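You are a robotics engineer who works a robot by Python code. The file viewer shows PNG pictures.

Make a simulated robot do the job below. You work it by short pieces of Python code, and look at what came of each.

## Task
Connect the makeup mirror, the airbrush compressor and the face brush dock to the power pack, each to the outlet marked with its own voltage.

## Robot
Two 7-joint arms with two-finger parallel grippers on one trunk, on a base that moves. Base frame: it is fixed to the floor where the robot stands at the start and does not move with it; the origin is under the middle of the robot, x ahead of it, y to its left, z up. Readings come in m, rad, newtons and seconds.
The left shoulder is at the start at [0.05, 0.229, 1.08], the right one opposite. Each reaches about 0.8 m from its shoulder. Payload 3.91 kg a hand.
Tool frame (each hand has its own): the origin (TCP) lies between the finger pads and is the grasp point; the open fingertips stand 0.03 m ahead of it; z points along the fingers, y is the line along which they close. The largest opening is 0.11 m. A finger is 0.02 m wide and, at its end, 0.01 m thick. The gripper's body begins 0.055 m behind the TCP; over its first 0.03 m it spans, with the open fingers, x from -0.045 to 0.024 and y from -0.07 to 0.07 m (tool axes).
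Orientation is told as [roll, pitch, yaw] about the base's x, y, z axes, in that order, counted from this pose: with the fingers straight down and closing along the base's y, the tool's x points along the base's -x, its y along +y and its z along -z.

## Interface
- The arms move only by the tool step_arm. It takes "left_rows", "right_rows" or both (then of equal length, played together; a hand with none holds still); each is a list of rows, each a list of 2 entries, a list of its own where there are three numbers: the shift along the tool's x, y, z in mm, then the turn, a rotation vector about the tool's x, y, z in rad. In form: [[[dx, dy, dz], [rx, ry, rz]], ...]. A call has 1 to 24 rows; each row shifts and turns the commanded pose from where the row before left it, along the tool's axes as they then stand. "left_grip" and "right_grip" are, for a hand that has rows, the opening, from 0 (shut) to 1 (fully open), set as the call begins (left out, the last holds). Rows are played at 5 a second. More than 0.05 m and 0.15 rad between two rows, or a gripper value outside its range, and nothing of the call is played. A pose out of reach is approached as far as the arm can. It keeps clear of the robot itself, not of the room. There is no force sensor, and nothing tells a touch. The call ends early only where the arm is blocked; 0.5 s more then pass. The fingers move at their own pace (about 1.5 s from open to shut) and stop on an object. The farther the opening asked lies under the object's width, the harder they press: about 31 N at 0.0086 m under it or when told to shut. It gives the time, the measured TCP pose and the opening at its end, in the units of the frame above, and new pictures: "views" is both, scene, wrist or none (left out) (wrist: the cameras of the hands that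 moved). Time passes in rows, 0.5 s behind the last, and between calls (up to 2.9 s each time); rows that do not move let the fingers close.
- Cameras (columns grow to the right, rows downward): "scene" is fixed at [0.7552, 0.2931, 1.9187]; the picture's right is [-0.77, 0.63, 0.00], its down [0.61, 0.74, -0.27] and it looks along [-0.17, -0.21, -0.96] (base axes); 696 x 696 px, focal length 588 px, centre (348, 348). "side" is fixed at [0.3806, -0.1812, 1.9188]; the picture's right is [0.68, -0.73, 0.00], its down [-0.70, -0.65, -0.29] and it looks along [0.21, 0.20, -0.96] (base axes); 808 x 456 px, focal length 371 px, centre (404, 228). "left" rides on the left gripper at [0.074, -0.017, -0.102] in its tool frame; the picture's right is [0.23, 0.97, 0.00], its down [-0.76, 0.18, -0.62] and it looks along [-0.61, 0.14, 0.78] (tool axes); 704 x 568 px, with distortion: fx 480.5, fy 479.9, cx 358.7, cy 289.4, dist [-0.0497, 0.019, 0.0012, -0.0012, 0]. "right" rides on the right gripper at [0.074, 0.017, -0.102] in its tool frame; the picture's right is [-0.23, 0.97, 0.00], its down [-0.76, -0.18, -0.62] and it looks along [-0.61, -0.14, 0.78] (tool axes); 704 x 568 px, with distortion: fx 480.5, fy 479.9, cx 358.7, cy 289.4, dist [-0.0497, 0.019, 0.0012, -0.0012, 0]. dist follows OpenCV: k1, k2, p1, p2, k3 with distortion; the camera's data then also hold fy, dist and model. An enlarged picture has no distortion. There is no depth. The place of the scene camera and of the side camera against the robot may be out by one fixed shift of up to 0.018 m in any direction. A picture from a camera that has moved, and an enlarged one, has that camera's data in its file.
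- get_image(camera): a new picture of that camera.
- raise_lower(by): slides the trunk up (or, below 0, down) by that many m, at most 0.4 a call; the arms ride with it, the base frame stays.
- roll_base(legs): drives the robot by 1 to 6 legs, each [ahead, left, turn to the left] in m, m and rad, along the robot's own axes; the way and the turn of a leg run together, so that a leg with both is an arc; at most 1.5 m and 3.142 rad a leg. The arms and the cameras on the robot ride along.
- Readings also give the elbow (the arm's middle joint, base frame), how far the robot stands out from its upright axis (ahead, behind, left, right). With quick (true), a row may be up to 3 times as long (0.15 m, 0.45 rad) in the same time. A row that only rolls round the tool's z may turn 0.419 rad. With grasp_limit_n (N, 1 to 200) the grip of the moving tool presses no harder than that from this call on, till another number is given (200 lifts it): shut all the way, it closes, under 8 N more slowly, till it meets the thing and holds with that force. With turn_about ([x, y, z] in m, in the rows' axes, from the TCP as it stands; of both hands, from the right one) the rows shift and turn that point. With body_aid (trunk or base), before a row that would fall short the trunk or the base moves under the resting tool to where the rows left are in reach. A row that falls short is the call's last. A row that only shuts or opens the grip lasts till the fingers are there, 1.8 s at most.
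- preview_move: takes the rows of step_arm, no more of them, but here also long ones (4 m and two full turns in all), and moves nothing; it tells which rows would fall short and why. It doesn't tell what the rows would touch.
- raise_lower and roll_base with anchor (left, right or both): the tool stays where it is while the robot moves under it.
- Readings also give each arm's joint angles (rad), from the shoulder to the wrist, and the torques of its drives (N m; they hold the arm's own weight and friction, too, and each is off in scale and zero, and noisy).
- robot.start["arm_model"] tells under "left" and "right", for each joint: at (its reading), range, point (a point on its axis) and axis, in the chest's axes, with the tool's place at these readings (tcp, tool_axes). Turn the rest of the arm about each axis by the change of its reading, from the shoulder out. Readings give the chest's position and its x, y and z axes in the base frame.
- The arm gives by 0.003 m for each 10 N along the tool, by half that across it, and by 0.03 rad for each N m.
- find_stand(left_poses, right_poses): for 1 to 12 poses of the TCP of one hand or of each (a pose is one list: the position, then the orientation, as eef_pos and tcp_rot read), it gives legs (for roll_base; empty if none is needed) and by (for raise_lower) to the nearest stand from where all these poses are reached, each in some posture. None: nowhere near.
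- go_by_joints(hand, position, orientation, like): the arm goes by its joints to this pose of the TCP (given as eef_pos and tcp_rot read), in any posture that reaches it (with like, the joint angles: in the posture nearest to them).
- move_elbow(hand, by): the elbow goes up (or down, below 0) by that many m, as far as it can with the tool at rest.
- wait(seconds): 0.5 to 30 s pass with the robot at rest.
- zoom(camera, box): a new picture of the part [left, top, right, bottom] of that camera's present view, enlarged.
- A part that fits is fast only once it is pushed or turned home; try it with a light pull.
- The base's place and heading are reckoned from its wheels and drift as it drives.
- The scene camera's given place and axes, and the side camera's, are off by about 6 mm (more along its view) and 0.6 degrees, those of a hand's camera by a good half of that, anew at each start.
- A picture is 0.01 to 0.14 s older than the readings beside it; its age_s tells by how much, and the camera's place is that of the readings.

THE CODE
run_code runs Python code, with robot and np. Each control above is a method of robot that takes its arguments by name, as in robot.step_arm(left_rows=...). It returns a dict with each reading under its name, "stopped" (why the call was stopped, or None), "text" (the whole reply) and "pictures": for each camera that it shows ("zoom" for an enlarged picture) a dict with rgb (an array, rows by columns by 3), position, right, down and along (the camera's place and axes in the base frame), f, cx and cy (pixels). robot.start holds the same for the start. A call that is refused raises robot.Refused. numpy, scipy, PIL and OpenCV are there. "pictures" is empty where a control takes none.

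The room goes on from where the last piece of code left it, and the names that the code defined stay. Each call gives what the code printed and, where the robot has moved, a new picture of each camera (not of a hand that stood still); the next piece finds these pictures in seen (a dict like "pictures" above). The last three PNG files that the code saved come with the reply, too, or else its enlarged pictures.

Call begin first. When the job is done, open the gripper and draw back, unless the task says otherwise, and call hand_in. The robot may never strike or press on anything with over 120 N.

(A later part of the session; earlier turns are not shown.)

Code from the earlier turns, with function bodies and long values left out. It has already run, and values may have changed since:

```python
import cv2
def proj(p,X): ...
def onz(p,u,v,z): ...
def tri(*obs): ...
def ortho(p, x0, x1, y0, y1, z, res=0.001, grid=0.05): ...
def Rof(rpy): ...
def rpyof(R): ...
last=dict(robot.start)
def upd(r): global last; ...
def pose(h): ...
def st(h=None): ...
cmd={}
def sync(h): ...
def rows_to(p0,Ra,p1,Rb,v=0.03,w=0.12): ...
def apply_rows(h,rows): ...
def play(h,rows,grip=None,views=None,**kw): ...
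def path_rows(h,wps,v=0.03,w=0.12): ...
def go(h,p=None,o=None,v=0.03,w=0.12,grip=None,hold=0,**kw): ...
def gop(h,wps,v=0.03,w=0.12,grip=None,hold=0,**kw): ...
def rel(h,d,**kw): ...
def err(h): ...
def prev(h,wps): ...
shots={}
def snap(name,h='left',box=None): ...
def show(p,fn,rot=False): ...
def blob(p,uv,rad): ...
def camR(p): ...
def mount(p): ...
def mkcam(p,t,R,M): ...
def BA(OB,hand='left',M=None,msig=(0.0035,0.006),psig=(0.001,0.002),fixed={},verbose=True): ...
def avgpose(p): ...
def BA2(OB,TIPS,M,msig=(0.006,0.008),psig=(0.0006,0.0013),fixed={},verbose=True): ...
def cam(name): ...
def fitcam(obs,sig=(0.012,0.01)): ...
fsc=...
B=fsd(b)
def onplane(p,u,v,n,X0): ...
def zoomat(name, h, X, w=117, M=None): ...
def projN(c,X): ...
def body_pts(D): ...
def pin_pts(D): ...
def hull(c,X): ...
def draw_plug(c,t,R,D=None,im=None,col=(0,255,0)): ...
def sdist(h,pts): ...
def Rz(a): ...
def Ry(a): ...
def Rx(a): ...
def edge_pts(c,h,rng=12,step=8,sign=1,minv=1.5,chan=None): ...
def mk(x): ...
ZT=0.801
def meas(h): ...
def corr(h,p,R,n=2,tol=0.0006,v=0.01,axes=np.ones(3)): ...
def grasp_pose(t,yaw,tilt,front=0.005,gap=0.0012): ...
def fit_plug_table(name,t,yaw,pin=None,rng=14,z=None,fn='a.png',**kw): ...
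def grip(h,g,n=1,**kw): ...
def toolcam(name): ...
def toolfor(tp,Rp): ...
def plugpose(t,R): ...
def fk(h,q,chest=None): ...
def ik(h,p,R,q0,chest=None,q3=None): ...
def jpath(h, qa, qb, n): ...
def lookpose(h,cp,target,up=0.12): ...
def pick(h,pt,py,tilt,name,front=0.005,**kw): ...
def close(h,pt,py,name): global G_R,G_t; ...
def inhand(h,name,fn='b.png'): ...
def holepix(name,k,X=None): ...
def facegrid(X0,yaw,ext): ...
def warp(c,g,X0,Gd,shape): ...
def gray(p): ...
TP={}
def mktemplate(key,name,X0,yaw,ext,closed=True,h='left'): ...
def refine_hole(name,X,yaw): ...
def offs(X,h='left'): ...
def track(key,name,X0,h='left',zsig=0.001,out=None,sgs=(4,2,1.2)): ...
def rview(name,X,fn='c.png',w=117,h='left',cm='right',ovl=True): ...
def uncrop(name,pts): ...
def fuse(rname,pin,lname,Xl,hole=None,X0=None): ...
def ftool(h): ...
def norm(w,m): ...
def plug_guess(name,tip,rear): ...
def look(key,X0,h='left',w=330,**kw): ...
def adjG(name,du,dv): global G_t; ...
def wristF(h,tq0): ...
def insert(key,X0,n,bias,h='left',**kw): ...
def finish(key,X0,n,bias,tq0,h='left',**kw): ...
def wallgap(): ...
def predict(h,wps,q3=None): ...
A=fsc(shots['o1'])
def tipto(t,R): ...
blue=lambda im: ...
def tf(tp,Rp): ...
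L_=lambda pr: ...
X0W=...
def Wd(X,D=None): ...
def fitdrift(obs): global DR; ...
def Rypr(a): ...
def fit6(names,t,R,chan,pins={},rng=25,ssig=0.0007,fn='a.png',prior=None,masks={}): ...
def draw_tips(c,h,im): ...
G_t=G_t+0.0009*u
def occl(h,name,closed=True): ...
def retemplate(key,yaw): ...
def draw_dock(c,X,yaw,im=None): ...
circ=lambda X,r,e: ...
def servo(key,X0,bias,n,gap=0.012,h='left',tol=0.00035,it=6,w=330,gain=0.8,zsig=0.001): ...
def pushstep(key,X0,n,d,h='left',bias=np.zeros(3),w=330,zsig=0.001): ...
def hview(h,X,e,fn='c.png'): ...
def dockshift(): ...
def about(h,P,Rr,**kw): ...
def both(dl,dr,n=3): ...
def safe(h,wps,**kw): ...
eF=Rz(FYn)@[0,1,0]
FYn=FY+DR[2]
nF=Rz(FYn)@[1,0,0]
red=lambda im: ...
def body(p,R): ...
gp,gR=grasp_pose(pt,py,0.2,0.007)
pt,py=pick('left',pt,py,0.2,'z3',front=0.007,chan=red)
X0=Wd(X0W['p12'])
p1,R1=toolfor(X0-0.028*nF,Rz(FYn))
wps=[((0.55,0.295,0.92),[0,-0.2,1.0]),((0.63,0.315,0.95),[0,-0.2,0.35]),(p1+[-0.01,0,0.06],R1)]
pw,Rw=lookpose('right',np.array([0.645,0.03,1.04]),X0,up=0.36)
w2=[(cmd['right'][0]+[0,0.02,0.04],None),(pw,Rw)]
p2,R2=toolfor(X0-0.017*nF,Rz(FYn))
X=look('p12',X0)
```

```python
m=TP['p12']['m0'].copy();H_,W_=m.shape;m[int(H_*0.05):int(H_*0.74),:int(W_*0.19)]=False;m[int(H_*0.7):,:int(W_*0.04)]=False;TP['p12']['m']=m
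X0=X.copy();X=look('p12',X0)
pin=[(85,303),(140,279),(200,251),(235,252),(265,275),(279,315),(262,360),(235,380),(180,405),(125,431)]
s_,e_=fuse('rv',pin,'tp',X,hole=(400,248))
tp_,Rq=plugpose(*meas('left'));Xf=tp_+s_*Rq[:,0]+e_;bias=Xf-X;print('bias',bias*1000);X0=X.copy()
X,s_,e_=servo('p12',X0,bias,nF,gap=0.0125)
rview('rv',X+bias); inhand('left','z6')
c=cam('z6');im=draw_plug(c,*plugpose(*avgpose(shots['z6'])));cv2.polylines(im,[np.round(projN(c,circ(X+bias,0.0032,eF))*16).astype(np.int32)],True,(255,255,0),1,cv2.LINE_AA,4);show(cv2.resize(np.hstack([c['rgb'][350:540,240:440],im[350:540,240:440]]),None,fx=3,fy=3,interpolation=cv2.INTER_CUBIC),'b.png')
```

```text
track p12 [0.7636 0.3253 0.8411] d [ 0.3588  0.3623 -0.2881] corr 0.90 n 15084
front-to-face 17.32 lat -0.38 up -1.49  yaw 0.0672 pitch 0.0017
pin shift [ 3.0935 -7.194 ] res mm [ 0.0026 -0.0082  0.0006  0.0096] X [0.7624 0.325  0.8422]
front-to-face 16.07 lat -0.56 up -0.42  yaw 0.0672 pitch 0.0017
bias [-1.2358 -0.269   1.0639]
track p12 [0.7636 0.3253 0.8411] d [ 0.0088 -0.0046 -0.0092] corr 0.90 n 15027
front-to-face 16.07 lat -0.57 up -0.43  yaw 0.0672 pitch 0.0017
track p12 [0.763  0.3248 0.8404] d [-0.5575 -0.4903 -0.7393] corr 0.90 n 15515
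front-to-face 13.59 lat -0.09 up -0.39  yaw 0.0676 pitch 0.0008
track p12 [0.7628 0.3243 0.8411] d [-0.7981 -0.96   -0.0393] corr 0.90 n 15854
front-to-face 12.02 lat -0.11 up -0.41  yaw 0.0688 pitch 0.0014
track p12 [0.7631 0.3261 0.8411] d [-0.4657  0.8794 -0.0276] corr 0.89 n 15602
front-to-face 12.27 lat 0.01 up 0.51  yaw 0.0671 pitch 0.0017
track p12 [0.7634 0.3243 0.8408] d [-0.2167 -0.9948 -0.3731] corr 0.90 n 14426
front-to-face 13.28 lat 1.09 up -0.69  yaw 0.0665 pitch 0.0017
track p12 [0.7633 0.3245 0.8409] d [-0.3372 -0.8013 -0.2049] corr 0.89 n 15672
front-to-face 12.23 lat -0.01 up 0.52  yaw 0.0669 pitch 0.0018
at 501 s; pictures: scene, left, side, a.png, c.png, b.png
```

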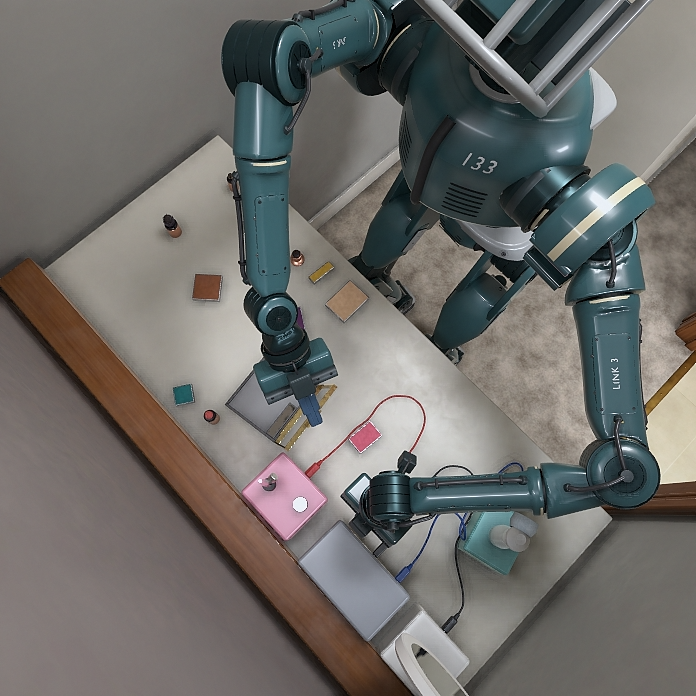

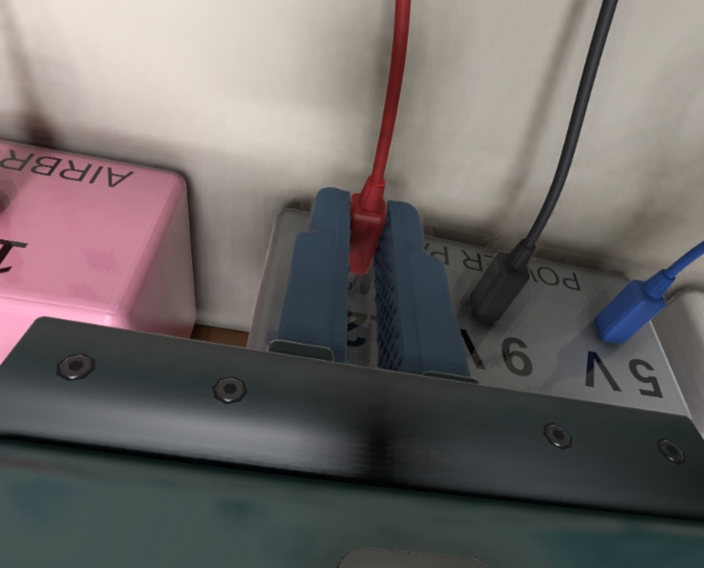

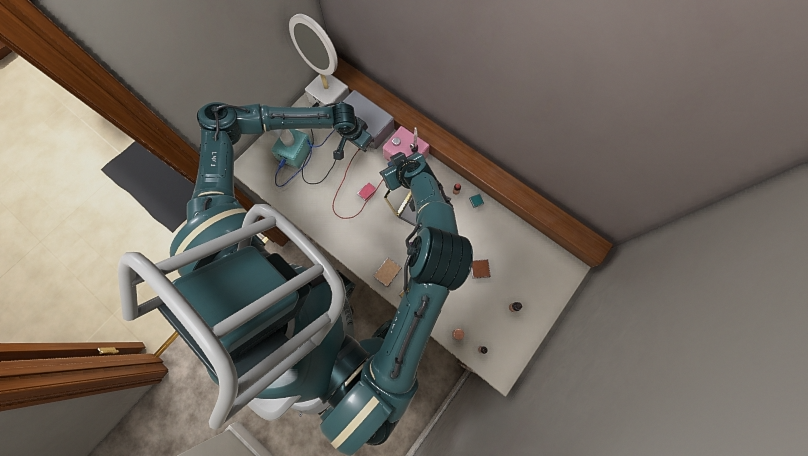

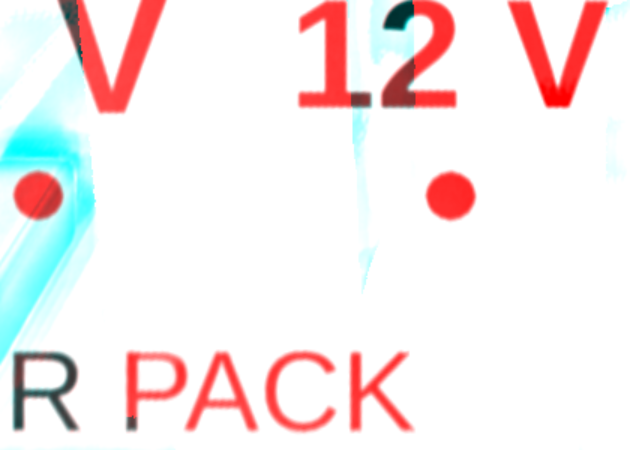

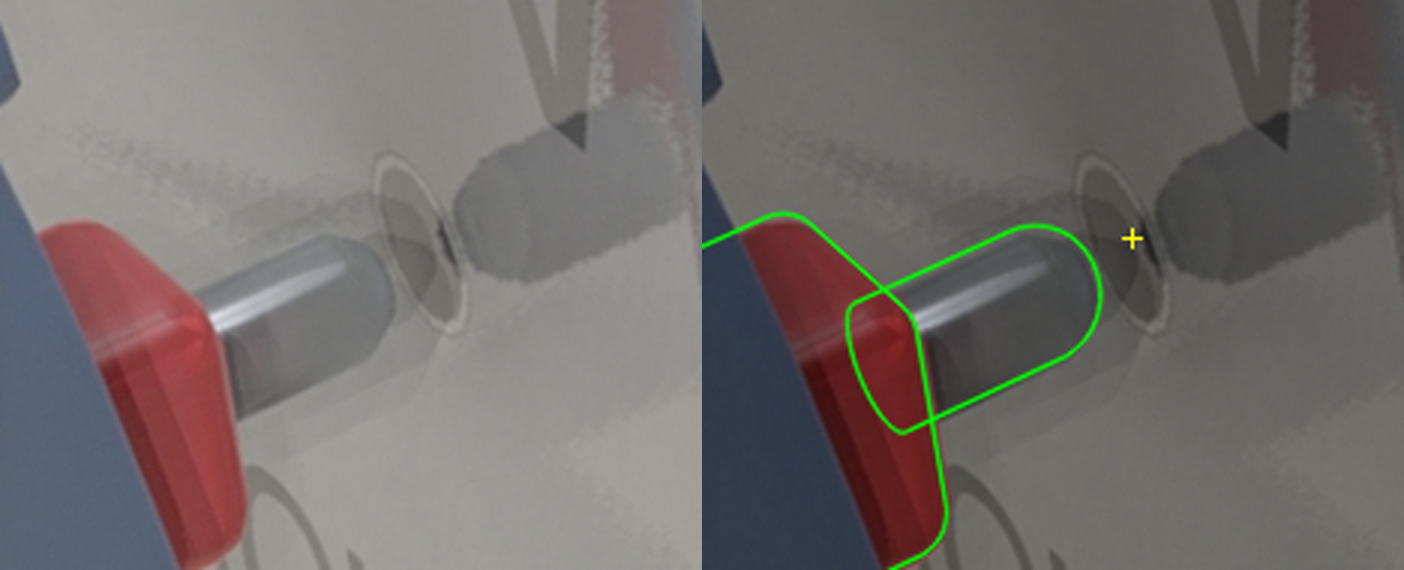

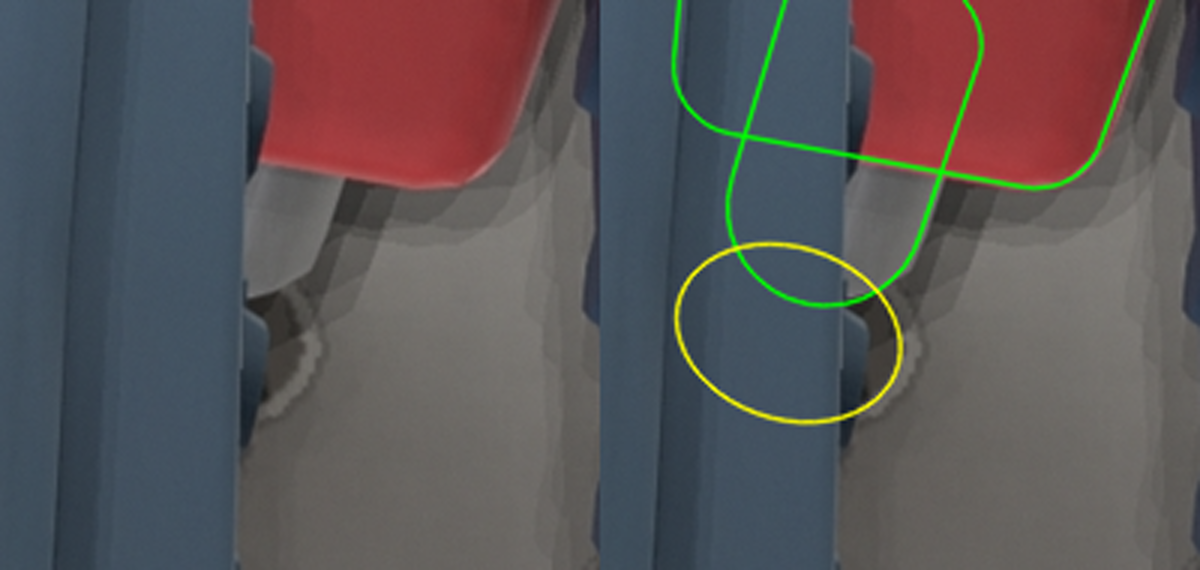

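```python
bias=bias+[0,0,0.0002]
X,s_,e_=servo('p12',X0,bias,nF,gap=0.0122,gain=0.55,tol=0.0004,it=8)
rview('rv',X+bias,fn='a.png')
if np.linalg.norm(e_)<0.00045:
    tq0=insert('p12',X0,nF,bias)
    rview('rv',X+bias); inhand('left','z6')
```

```text
track p12 [0.7633 0.3245 0.8409] d [-0.3101 -0.7856 -0.2309] corr 0.89 n 15698
front-to-face 12.26 lat -0.00 up 0.70  yaw 0.0669 pitch 0.0018
track p12 [0.7633 0.3245 0.8409] d [-0.3154 -0.7853 -0.1978] corr 0.89 n 15874
front-to-face 12.26 lat -0.10 up 0.74  yaw 0.0669 pitch 0.0018
track p12 [0.7633 0.3244 0.8409] d [-0.322  -0.8195 -0.228 ] corr 0.89 n 15859
front-to-face 12.24 lat -0.14 up 0.70  yaw 0.0669 pitch 0.0018
track p12 [0.7628 0.3251 0.8411] d [-0.7753 -0.1496 -0.0699] corr 0.89 n 16006
front-to-face 12.08 lat -0.14 up -0.21  yaw 0.0676 pitch 0.0016
track p12 [0.7622 0.3254 0.8417] d [-1.3773  0.0963  0.5937] corr 0.95 n 17956
front-to-face 8.03 lat 0.17 up 0.01  yaw 0.0632 pitch -0.0048
   torques [18.37, 1.55, 7.05, 0.29, -0.63, 0.19, 0.26] lag -0.9
   F~2.0
track p12 [0.7624 0.3251 0.8414] d [-1.2136 -0.1496  0.2402] corr 0.94 n 18676
front-to-face 6.97 lat 0.44 up -0.56  yaw 0.0626 pitch -0.0101
   torques [20.49, 0.94, 7.69, -0.63, -1.13, 0.72, 0.33] lag -4.8
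   F~5.2
track p12 [0.7632 0.3246 0.8407] d [-0.4406 -0.6865 -0.415 ] corr 0.94 n 20291
front-to-face 5.54 lat 0.46 up -0.68  yaw 0.0623 pitch -0.0130
   torques [20.89, 0.16, 8.1, -1.26, -1.53, 1.23, 0.31] lag -5.5
   F~8.1
track p12 [0.7629 0.3242 0.841 ] d [-0.7489 -1.0698 -0.0998] corr 0.95 n 23669
front-to-face 1.20 lat 0.18 up -0.17  yaw 0.0634 pitch -0.0151
   torques [21.78, 0.28, 8.46, -1.02, -1.45, 1.2, 0.32] lag -4.6
   F~7.7
track p12 [0.7626 0.3247 0.8416] d [-0.9876 -0.579   0.4418] corr 0.95 n 24888
front-to-face -0.08 lat 0.00 up 0.15  yaw 0.0613 pitch -0.0164
   torques [22.27, 0.99, 8.71, -1.95, -2.08, 1.66, 0.31] lag -5.4
   F~11.4
at 509 s; pictures: scene, left, side, a.png, c.png, b.png
```

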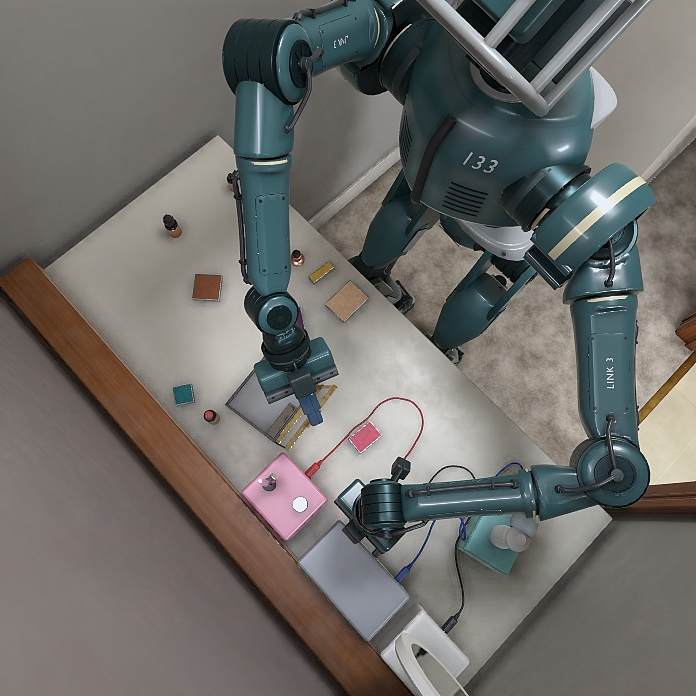

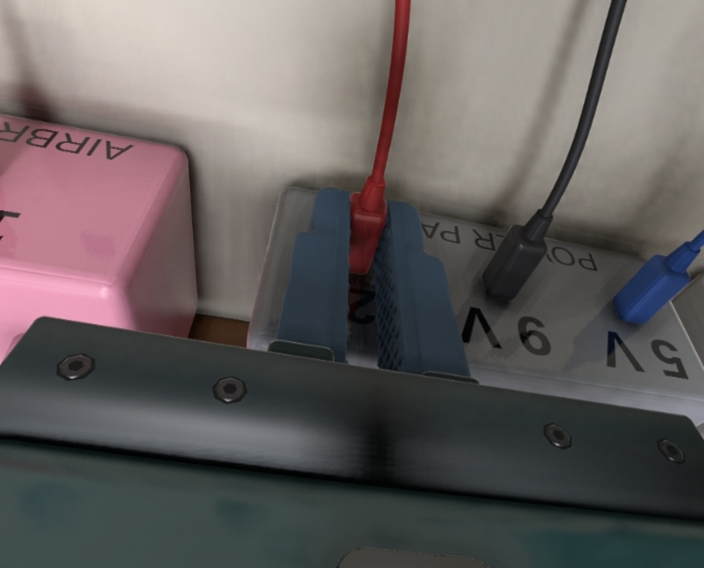

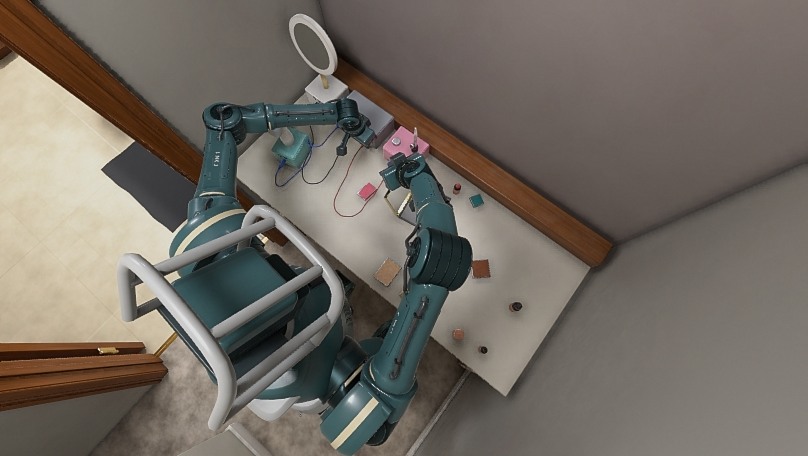

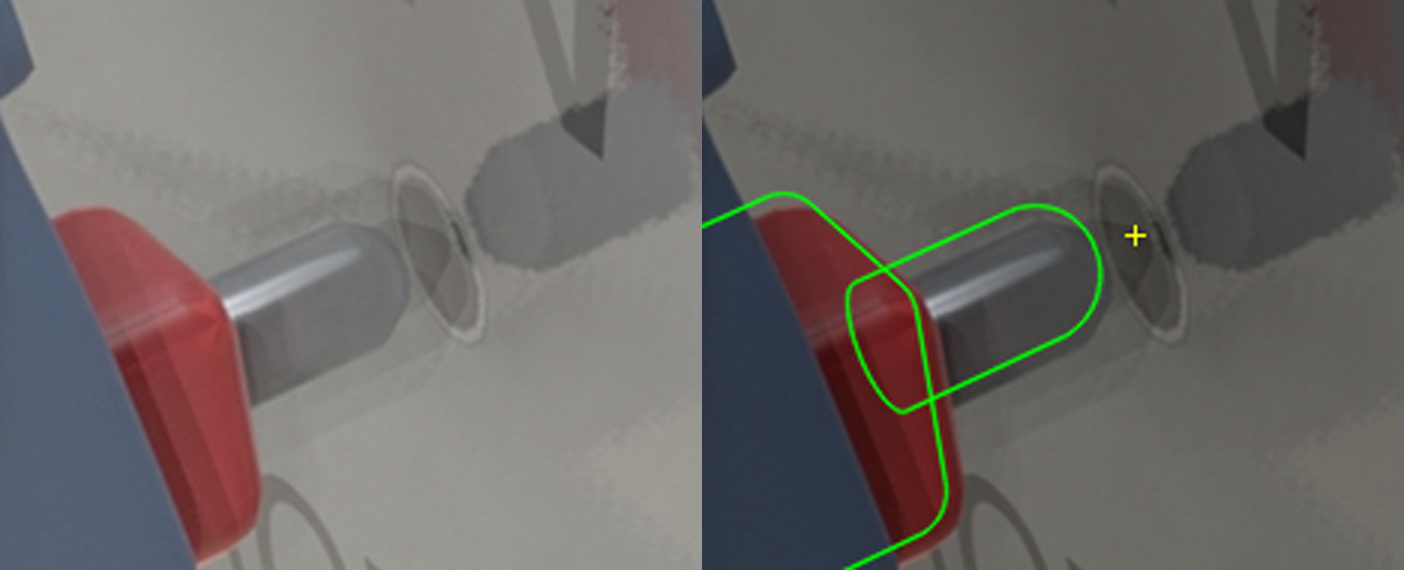

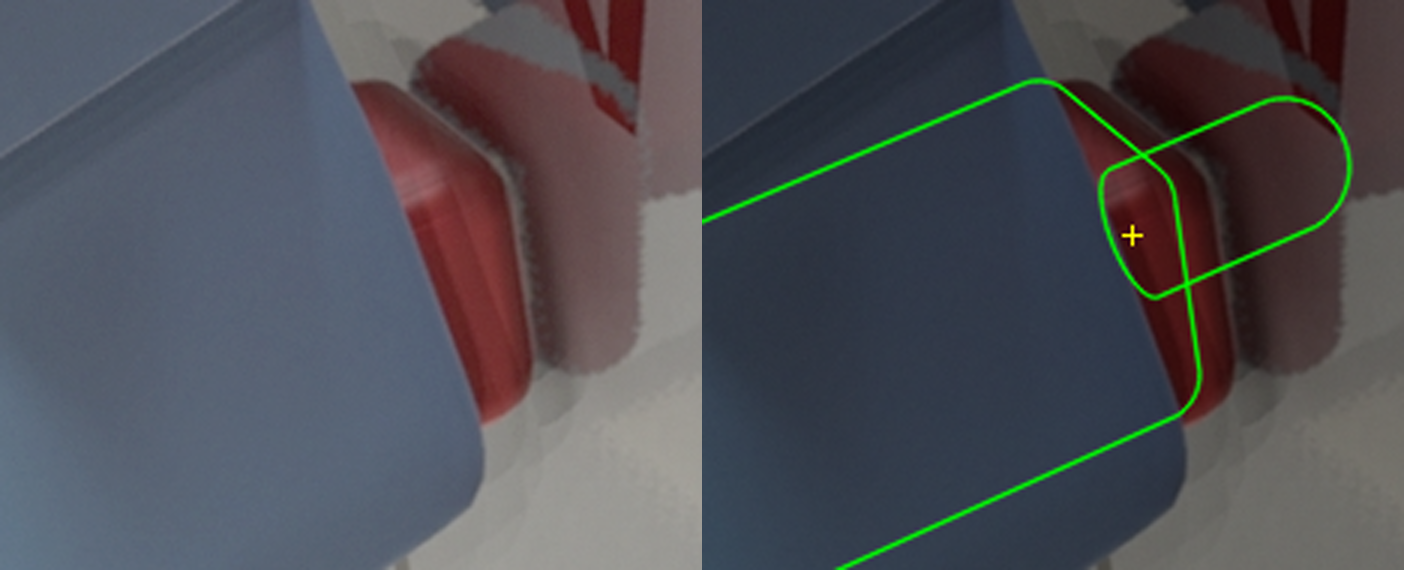

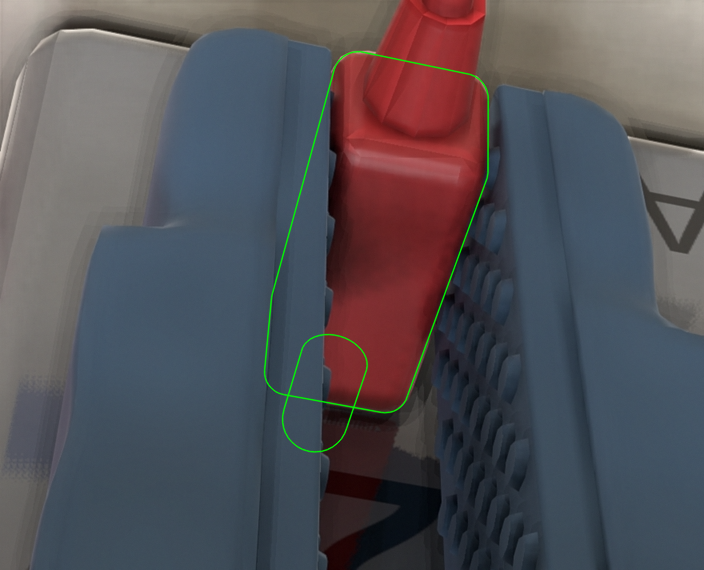

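```python
s_,X=pushstep('p12',X0,nF,0.0015,'left',bias);print('F',wristF('left',tq0))
s_=finish('p12',X0,nF,bias,tq0)
rview('rv',X+bias)
```

```text
track p12 [0.7632 0.3248 0.8419] d [-0.3614 -0.4927  0.7824] corr 0.95 n 24961
front-to-face -0.19 lat -0.04 up 0.20  yaw 0.0626 pitch -0.0190
   torques [23.3, 0.68, 9.17, -2.44, -2.56, 2.08, 0.32] lag -6.8
F 14.484874627264558
track p12 [0.7631 0.3246 0.8417] d [-0.5361 -0.6832  0.5881] corr 0.95 n 24890
front-to-face -0.16 lat -0.05 up 0.29  yaw 0.0633 pitch 0.0007
   torques [16.91, 1.4, 5.84, 0.79, 0.0, -0.29, 0.34] lag 1.8
   F~2.4 (pull)
track p12 [0.7631 0.3246 0.8417] d [-0.521  -0.6816  0.5966] corr 0.95 n 24901
front-to-face -0.20 lat -0.07 up 0.33  yaw 0.0627 pitch 0.0001
   torques [17.11, 2.25, 5.93, 0.29, -0.24, -0.29, 0.33] lag 0.3
   F~2.1
at 513 s; pictures: scene, side, c.png
```

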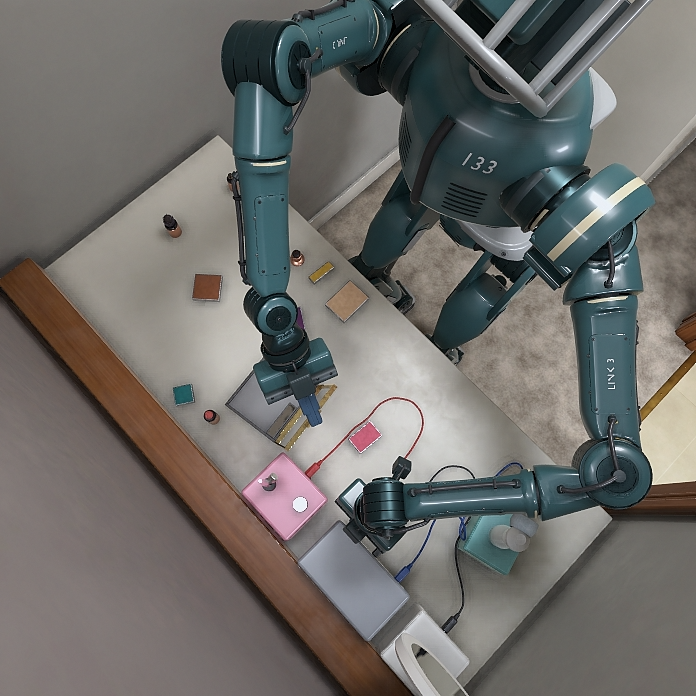

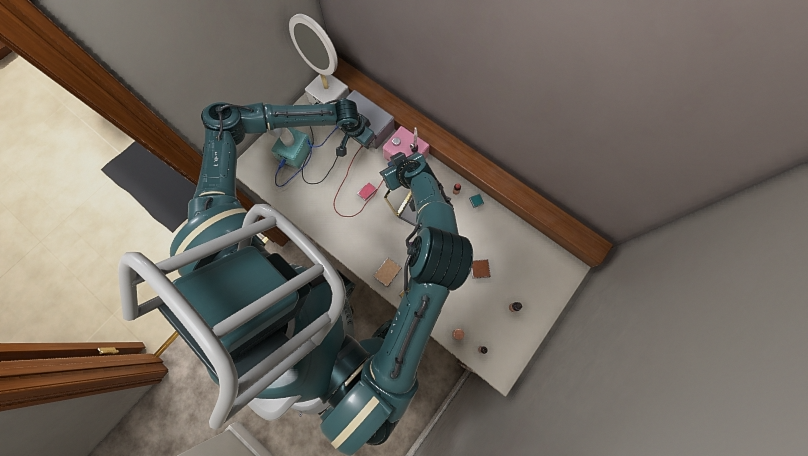

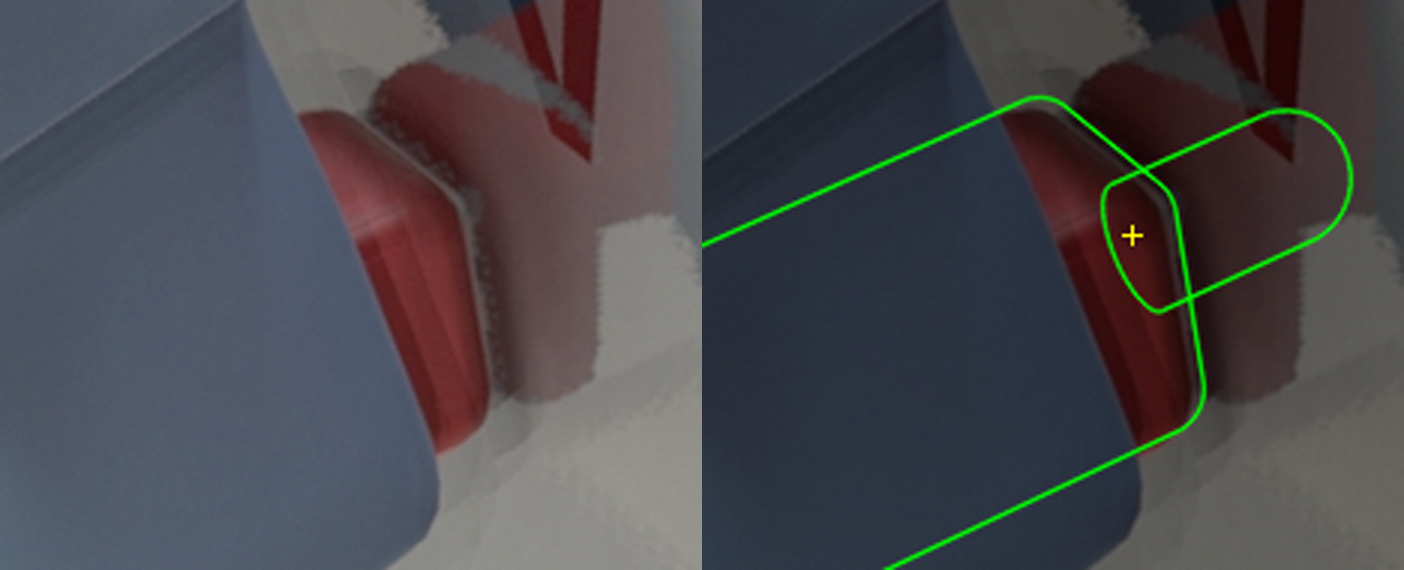

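```python
grip('left',0.27,n=2)
p,R=cmd['left'];go('left',p-0.03*R[:,2],None,v=0.008)
rel('left',[-0.015,0.0,0.08],v=0.02,hold=1)
zoomat('k1','right',Wd(X0W['p9'])-0.015*nF,w=160); show(shots['k1'],'a.png',rot=True)
safe('left',[((0.70,0.30,1.12),[0,-0.2,0.0])],v=0.025,hold=1);st();print(wallgap())
zoomat('k2','scene',Wd(X0W['mir'])-0.015*nF,w=116)
zoomat('k3','side',Wd(X0W['dock']),w=135)
show(shots['k2'],'b.png');show(shots['k3'],'c.png')
```

```text
left [0.6998, 0.3027, 1.1172] [0.001, -0.2, -0.001] op 0.03 elb [0.4448, 0.4882, 1.2125] q [1.7, 1.031, -1.361, 1.761, 1.56, -1.728, 0.737]
right [0.6924, 0.1376, 1.0048] [0.0, -0.693, 1.29] op 0.0 elb [0.5092, -0.1442, 1.3527] q [2.215, -0.241, -2.567, 1.51, -2.48, -0.293, -1.44]
base [0.2151, 0.0025, -0.013] chest [0.211, 0.0038, 1.1872] out [0.53, 0.295, 0.551, 0.295] t 518.2
(0.08350000000000002, 0.22250000000000003)
at 518 s; pictures: scene, left, side, a.png, b.png, c.png
```

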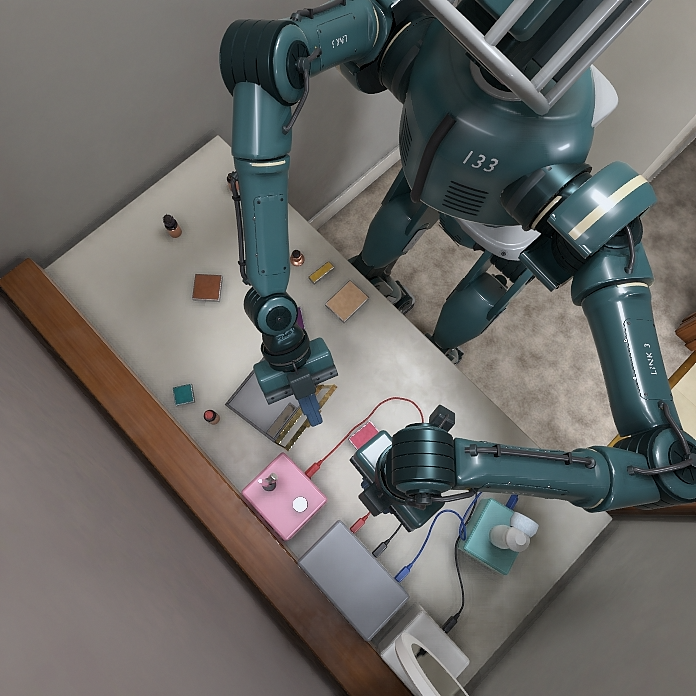

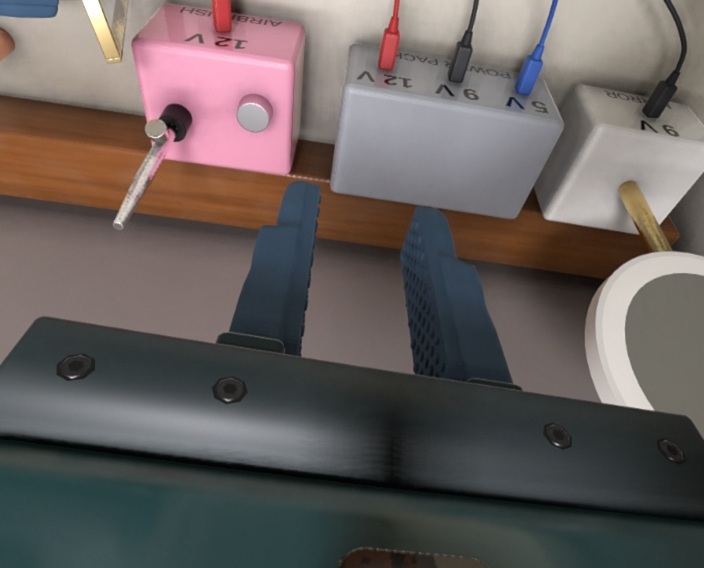

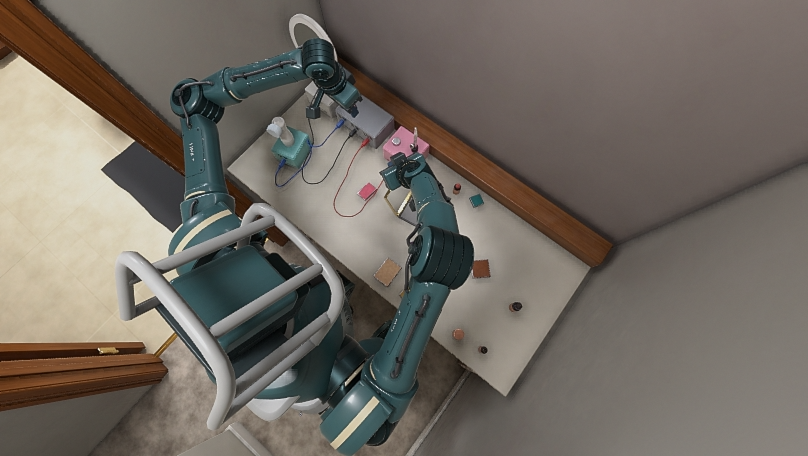

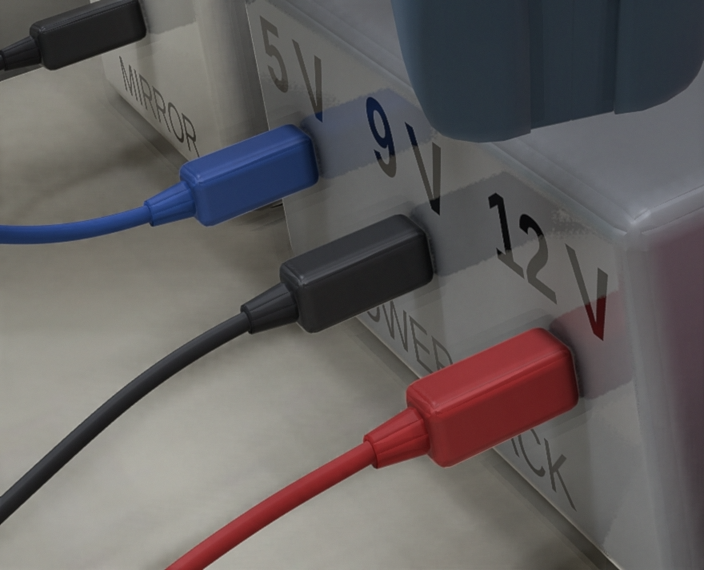

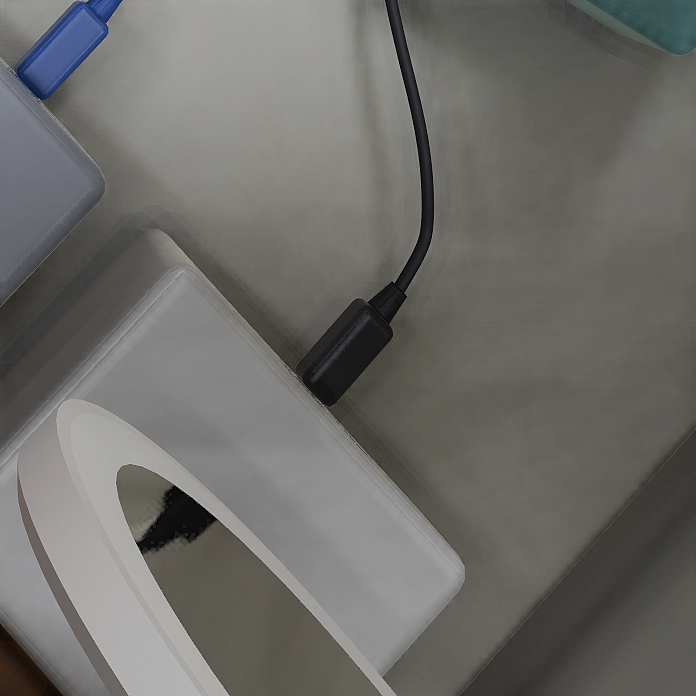

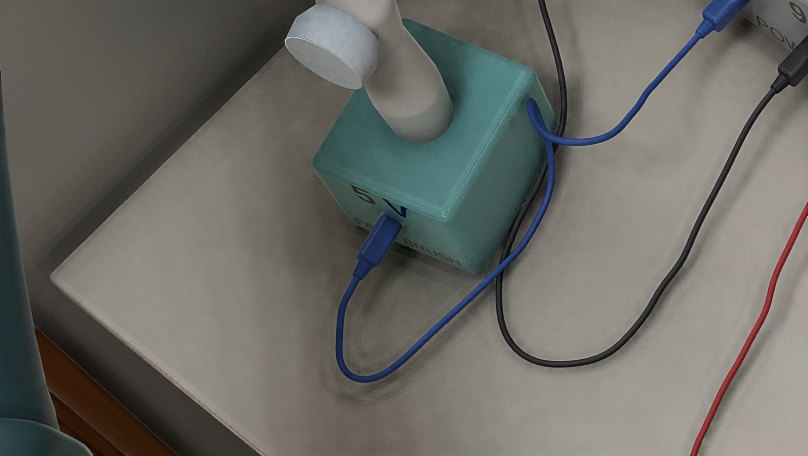

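```python
safe('right',[(cmd['right'][0]+[0,-0.03,0.07],None),((0.68,0.03,1.13),[0,-0.45,0.9])],v=0.02);grip('right',1.0)
grip('left',1.0);print(wallgap())
r=upd(robot.roll_base(legs=[[-0.19,0,0]]));sync('left');sync('right');st();print(wallgap())
upd(robot.wait(seconds=2))
s3=robot.get_image(camera='scene')['pictures']['scene'];s0=robot.start['pictures']['scene']
A=ortho(fsc(s0),0.38,0.92,-0.52,0.65,ZT+0.003,res=0.001);B=ortho(fsc(s3),0.38,0.92,-0.52,0.65,ZT+0.003,res=0.001)
show(np.vstack([A,B]),'a.png')
snap('f1','scene',[280,440,480,640]);show(shots['f1'],'b.png')
snap('f2','scene',[440,440,556,556]);show(shots['f2'],'c.png')
```

```text
Traceback (most recent call last):
  File "code146", line 1, in <module>
    safe('right',[(cmd['right'][0]+[0,-0.03,0.07],None),((0.68,0.03,1.13),[0,-0.45,0.9])],v=0.02);grip('right',1.0)
    ~~~~^^^^^^^^^^^^^^^^^^^^^^^^^^^^^^^^^^^^^^^^^^^^^^^^^^^^^^^^^^^^^^^^^^^^^^^^^^^^^^^^^^^^^^^^^
  File "code87", line 4, in safe
    if 'every row is in reach' not in t: raise RuntimeError(t)
                                         ^^^^^^^^^^^^^^^^^^^^^
RuntimeError: right hand would fall short: row 2 (row 2: joint 3, 5 at its end (1 is at the shoulder); short by 0.059 m and 0.279 rad; another posture of the arm reaches the last pose; with body_aid the robot looks for a place from which the rows are in reach)
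at 518 s; pictures: scene, side
```

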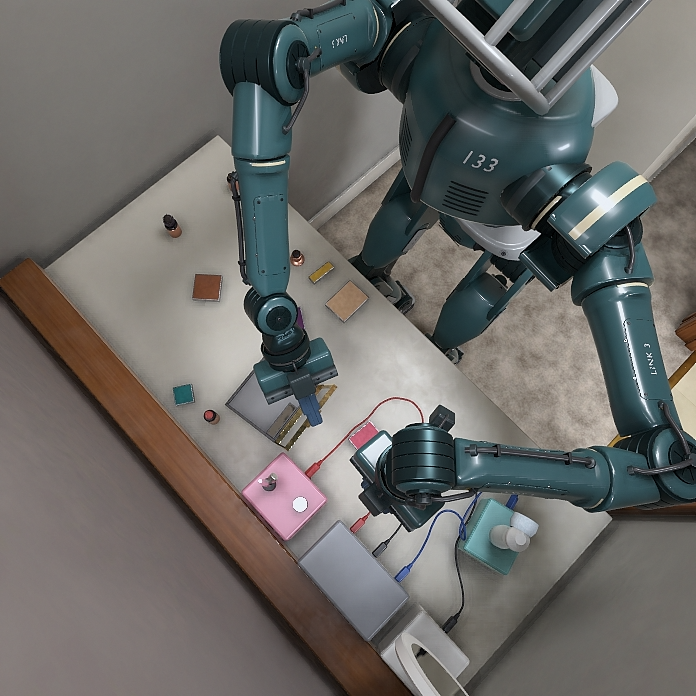

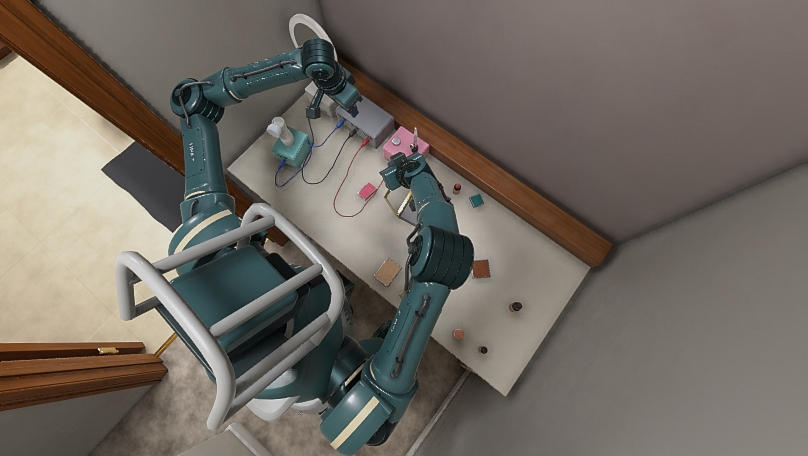

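```python
safe('right',[(cmd['right'][0]+[0,-0.03,0.07],None)],v=0.02)
upd(robot.raise_lower(by=0.06));sync('left');sync('right')
grip('right',1.0);grip('left',1.0);print(wallgap())
r=upd(robot.roll_base(legs=[[-0.19,0,0]]));sync('left');sync('right');st();print(wallgap())
upd(robot.wait(seconds=2))
s3=robot.get_image(camera='scene')['pictures']['scene'];s0=robot.start['pictures']['scene']
A=ortho(fsc(s0),0.38,0.92,-0.52,0.65,ZT+0.003,res=0.001);B=ortho(fsc(s3),0.38,0.92,-0.52,0.65,ZT+0.003,res=0.001)
show(np.vstack([A,B]),'a.png')
snap('f1','scene',[280,440,480,640]);show(shots['f1'],'b.png')
snap('f2','scene',[440,440,556,556]);show(shots['f2'],'c.png')
```

```text
(0.08450000000000002, 0.22250000000000003)
left [0.5031, 0.3059, 1.1778] [0.001, -0.202, -0.001] op 0.1099 elb [0.2472, 0.4857, 1.2665] q [1.714, 1.025, -1.358, 1.751, 1.569, -1.742, 0.735]
right [0.4979, 0.1139, 1.1349] [0.0, -0.694, 1.288] op 0.11 elb [0.2827, -0.1652, 1.4557] q [2.41, -0.154, -2.564, 1.58, -2.583, -0.428, -1.295]
base [0.0103, 0.0108, -0.01] chest [0.0149, 0.0082, 1.2396] out [0.55, 0.295, 0.55, 0.295] t 525.8
(0.07619999999999993, 0.2308)
at 528 s; pictures: scene, right, left, side, a.png, b.png, c.png
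```

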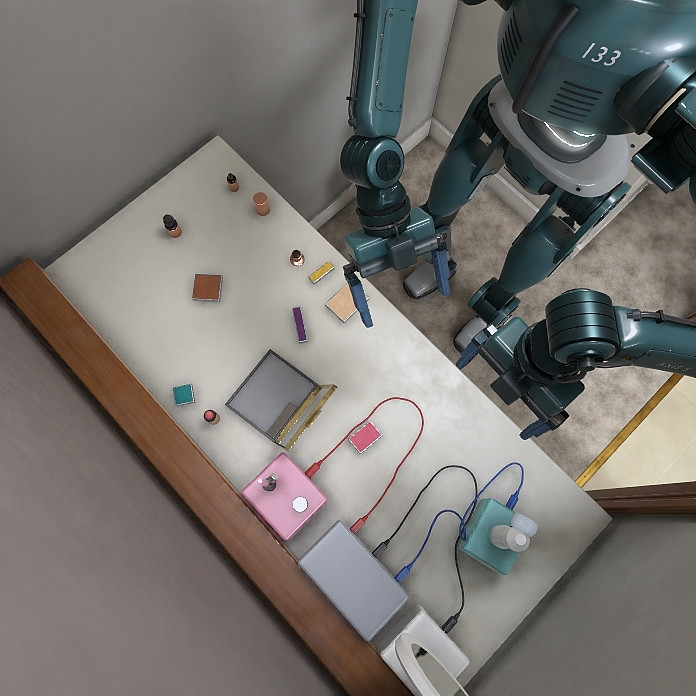

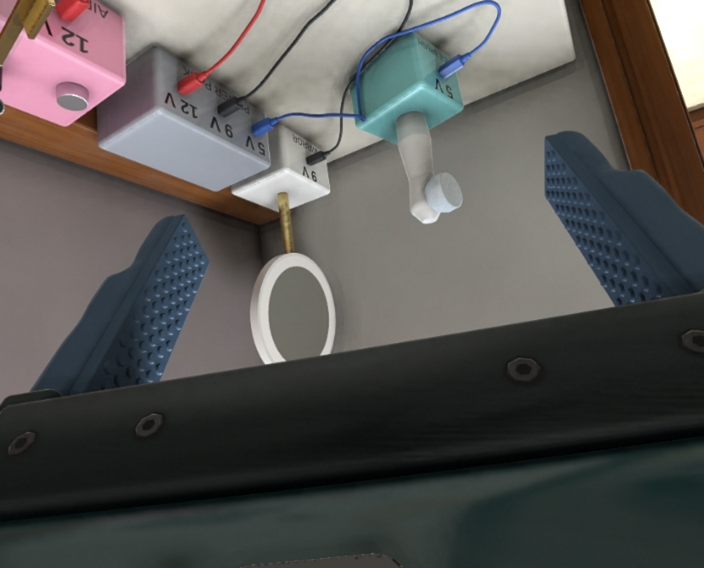

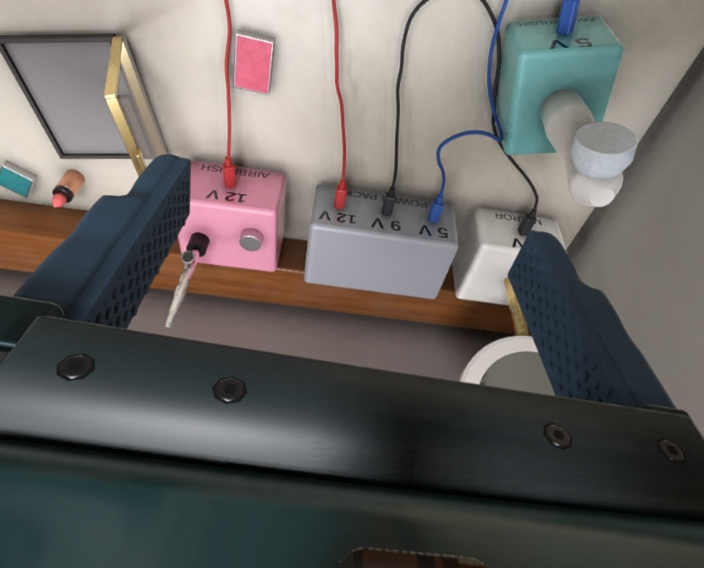

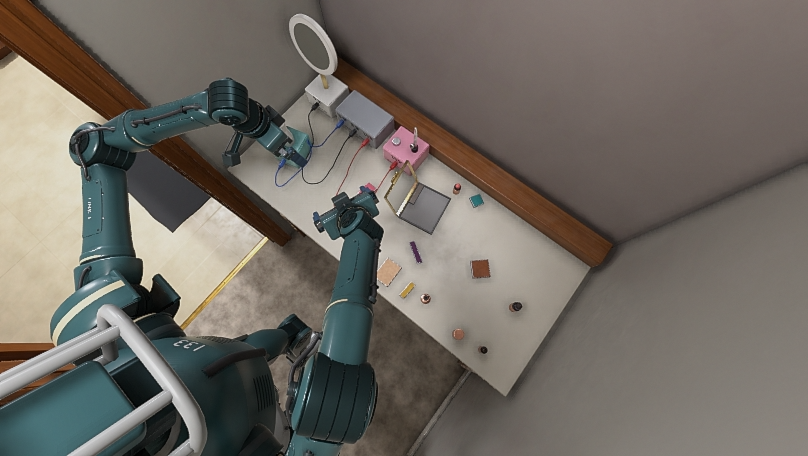

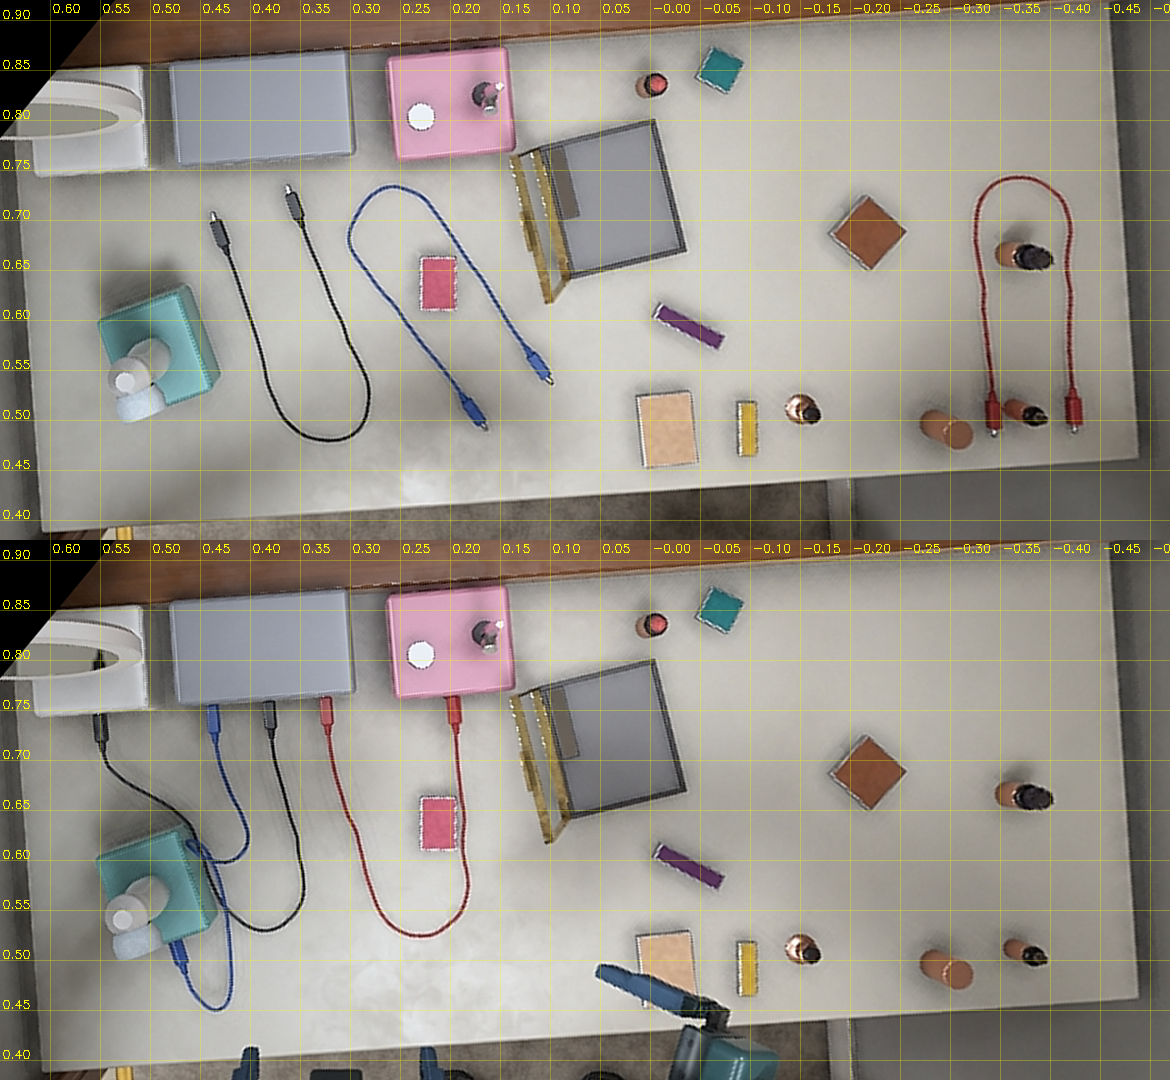

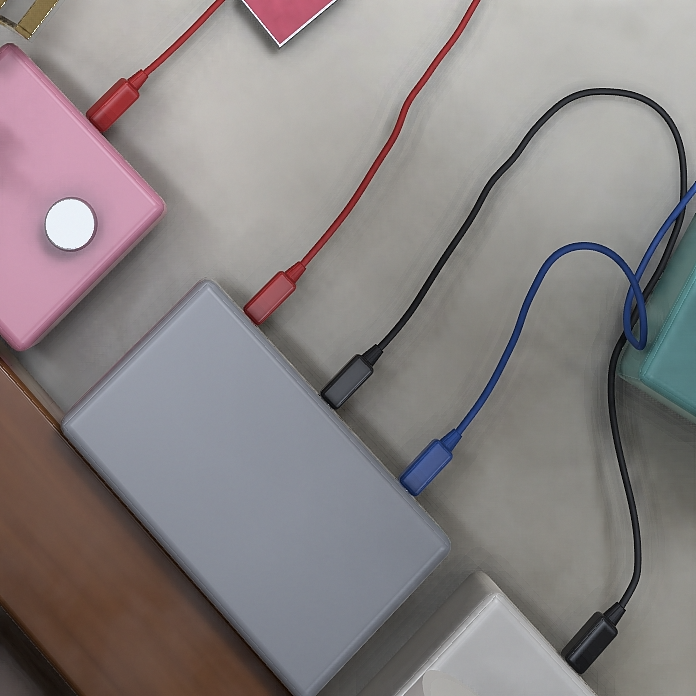

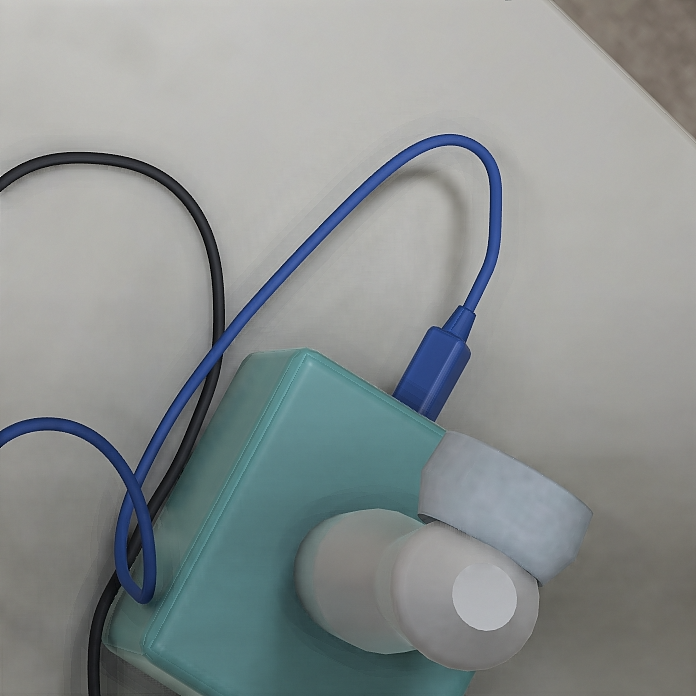

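```python
snap('f3','right',[395,20,515,117]);show(shots['f3'],'a.png',rot=True)
snap('f4','right',[160,60,350,213]);show(shots['f4'],'b.png',rot=True)
```

```text
at 528 s; pictures: a.png, b.png
```

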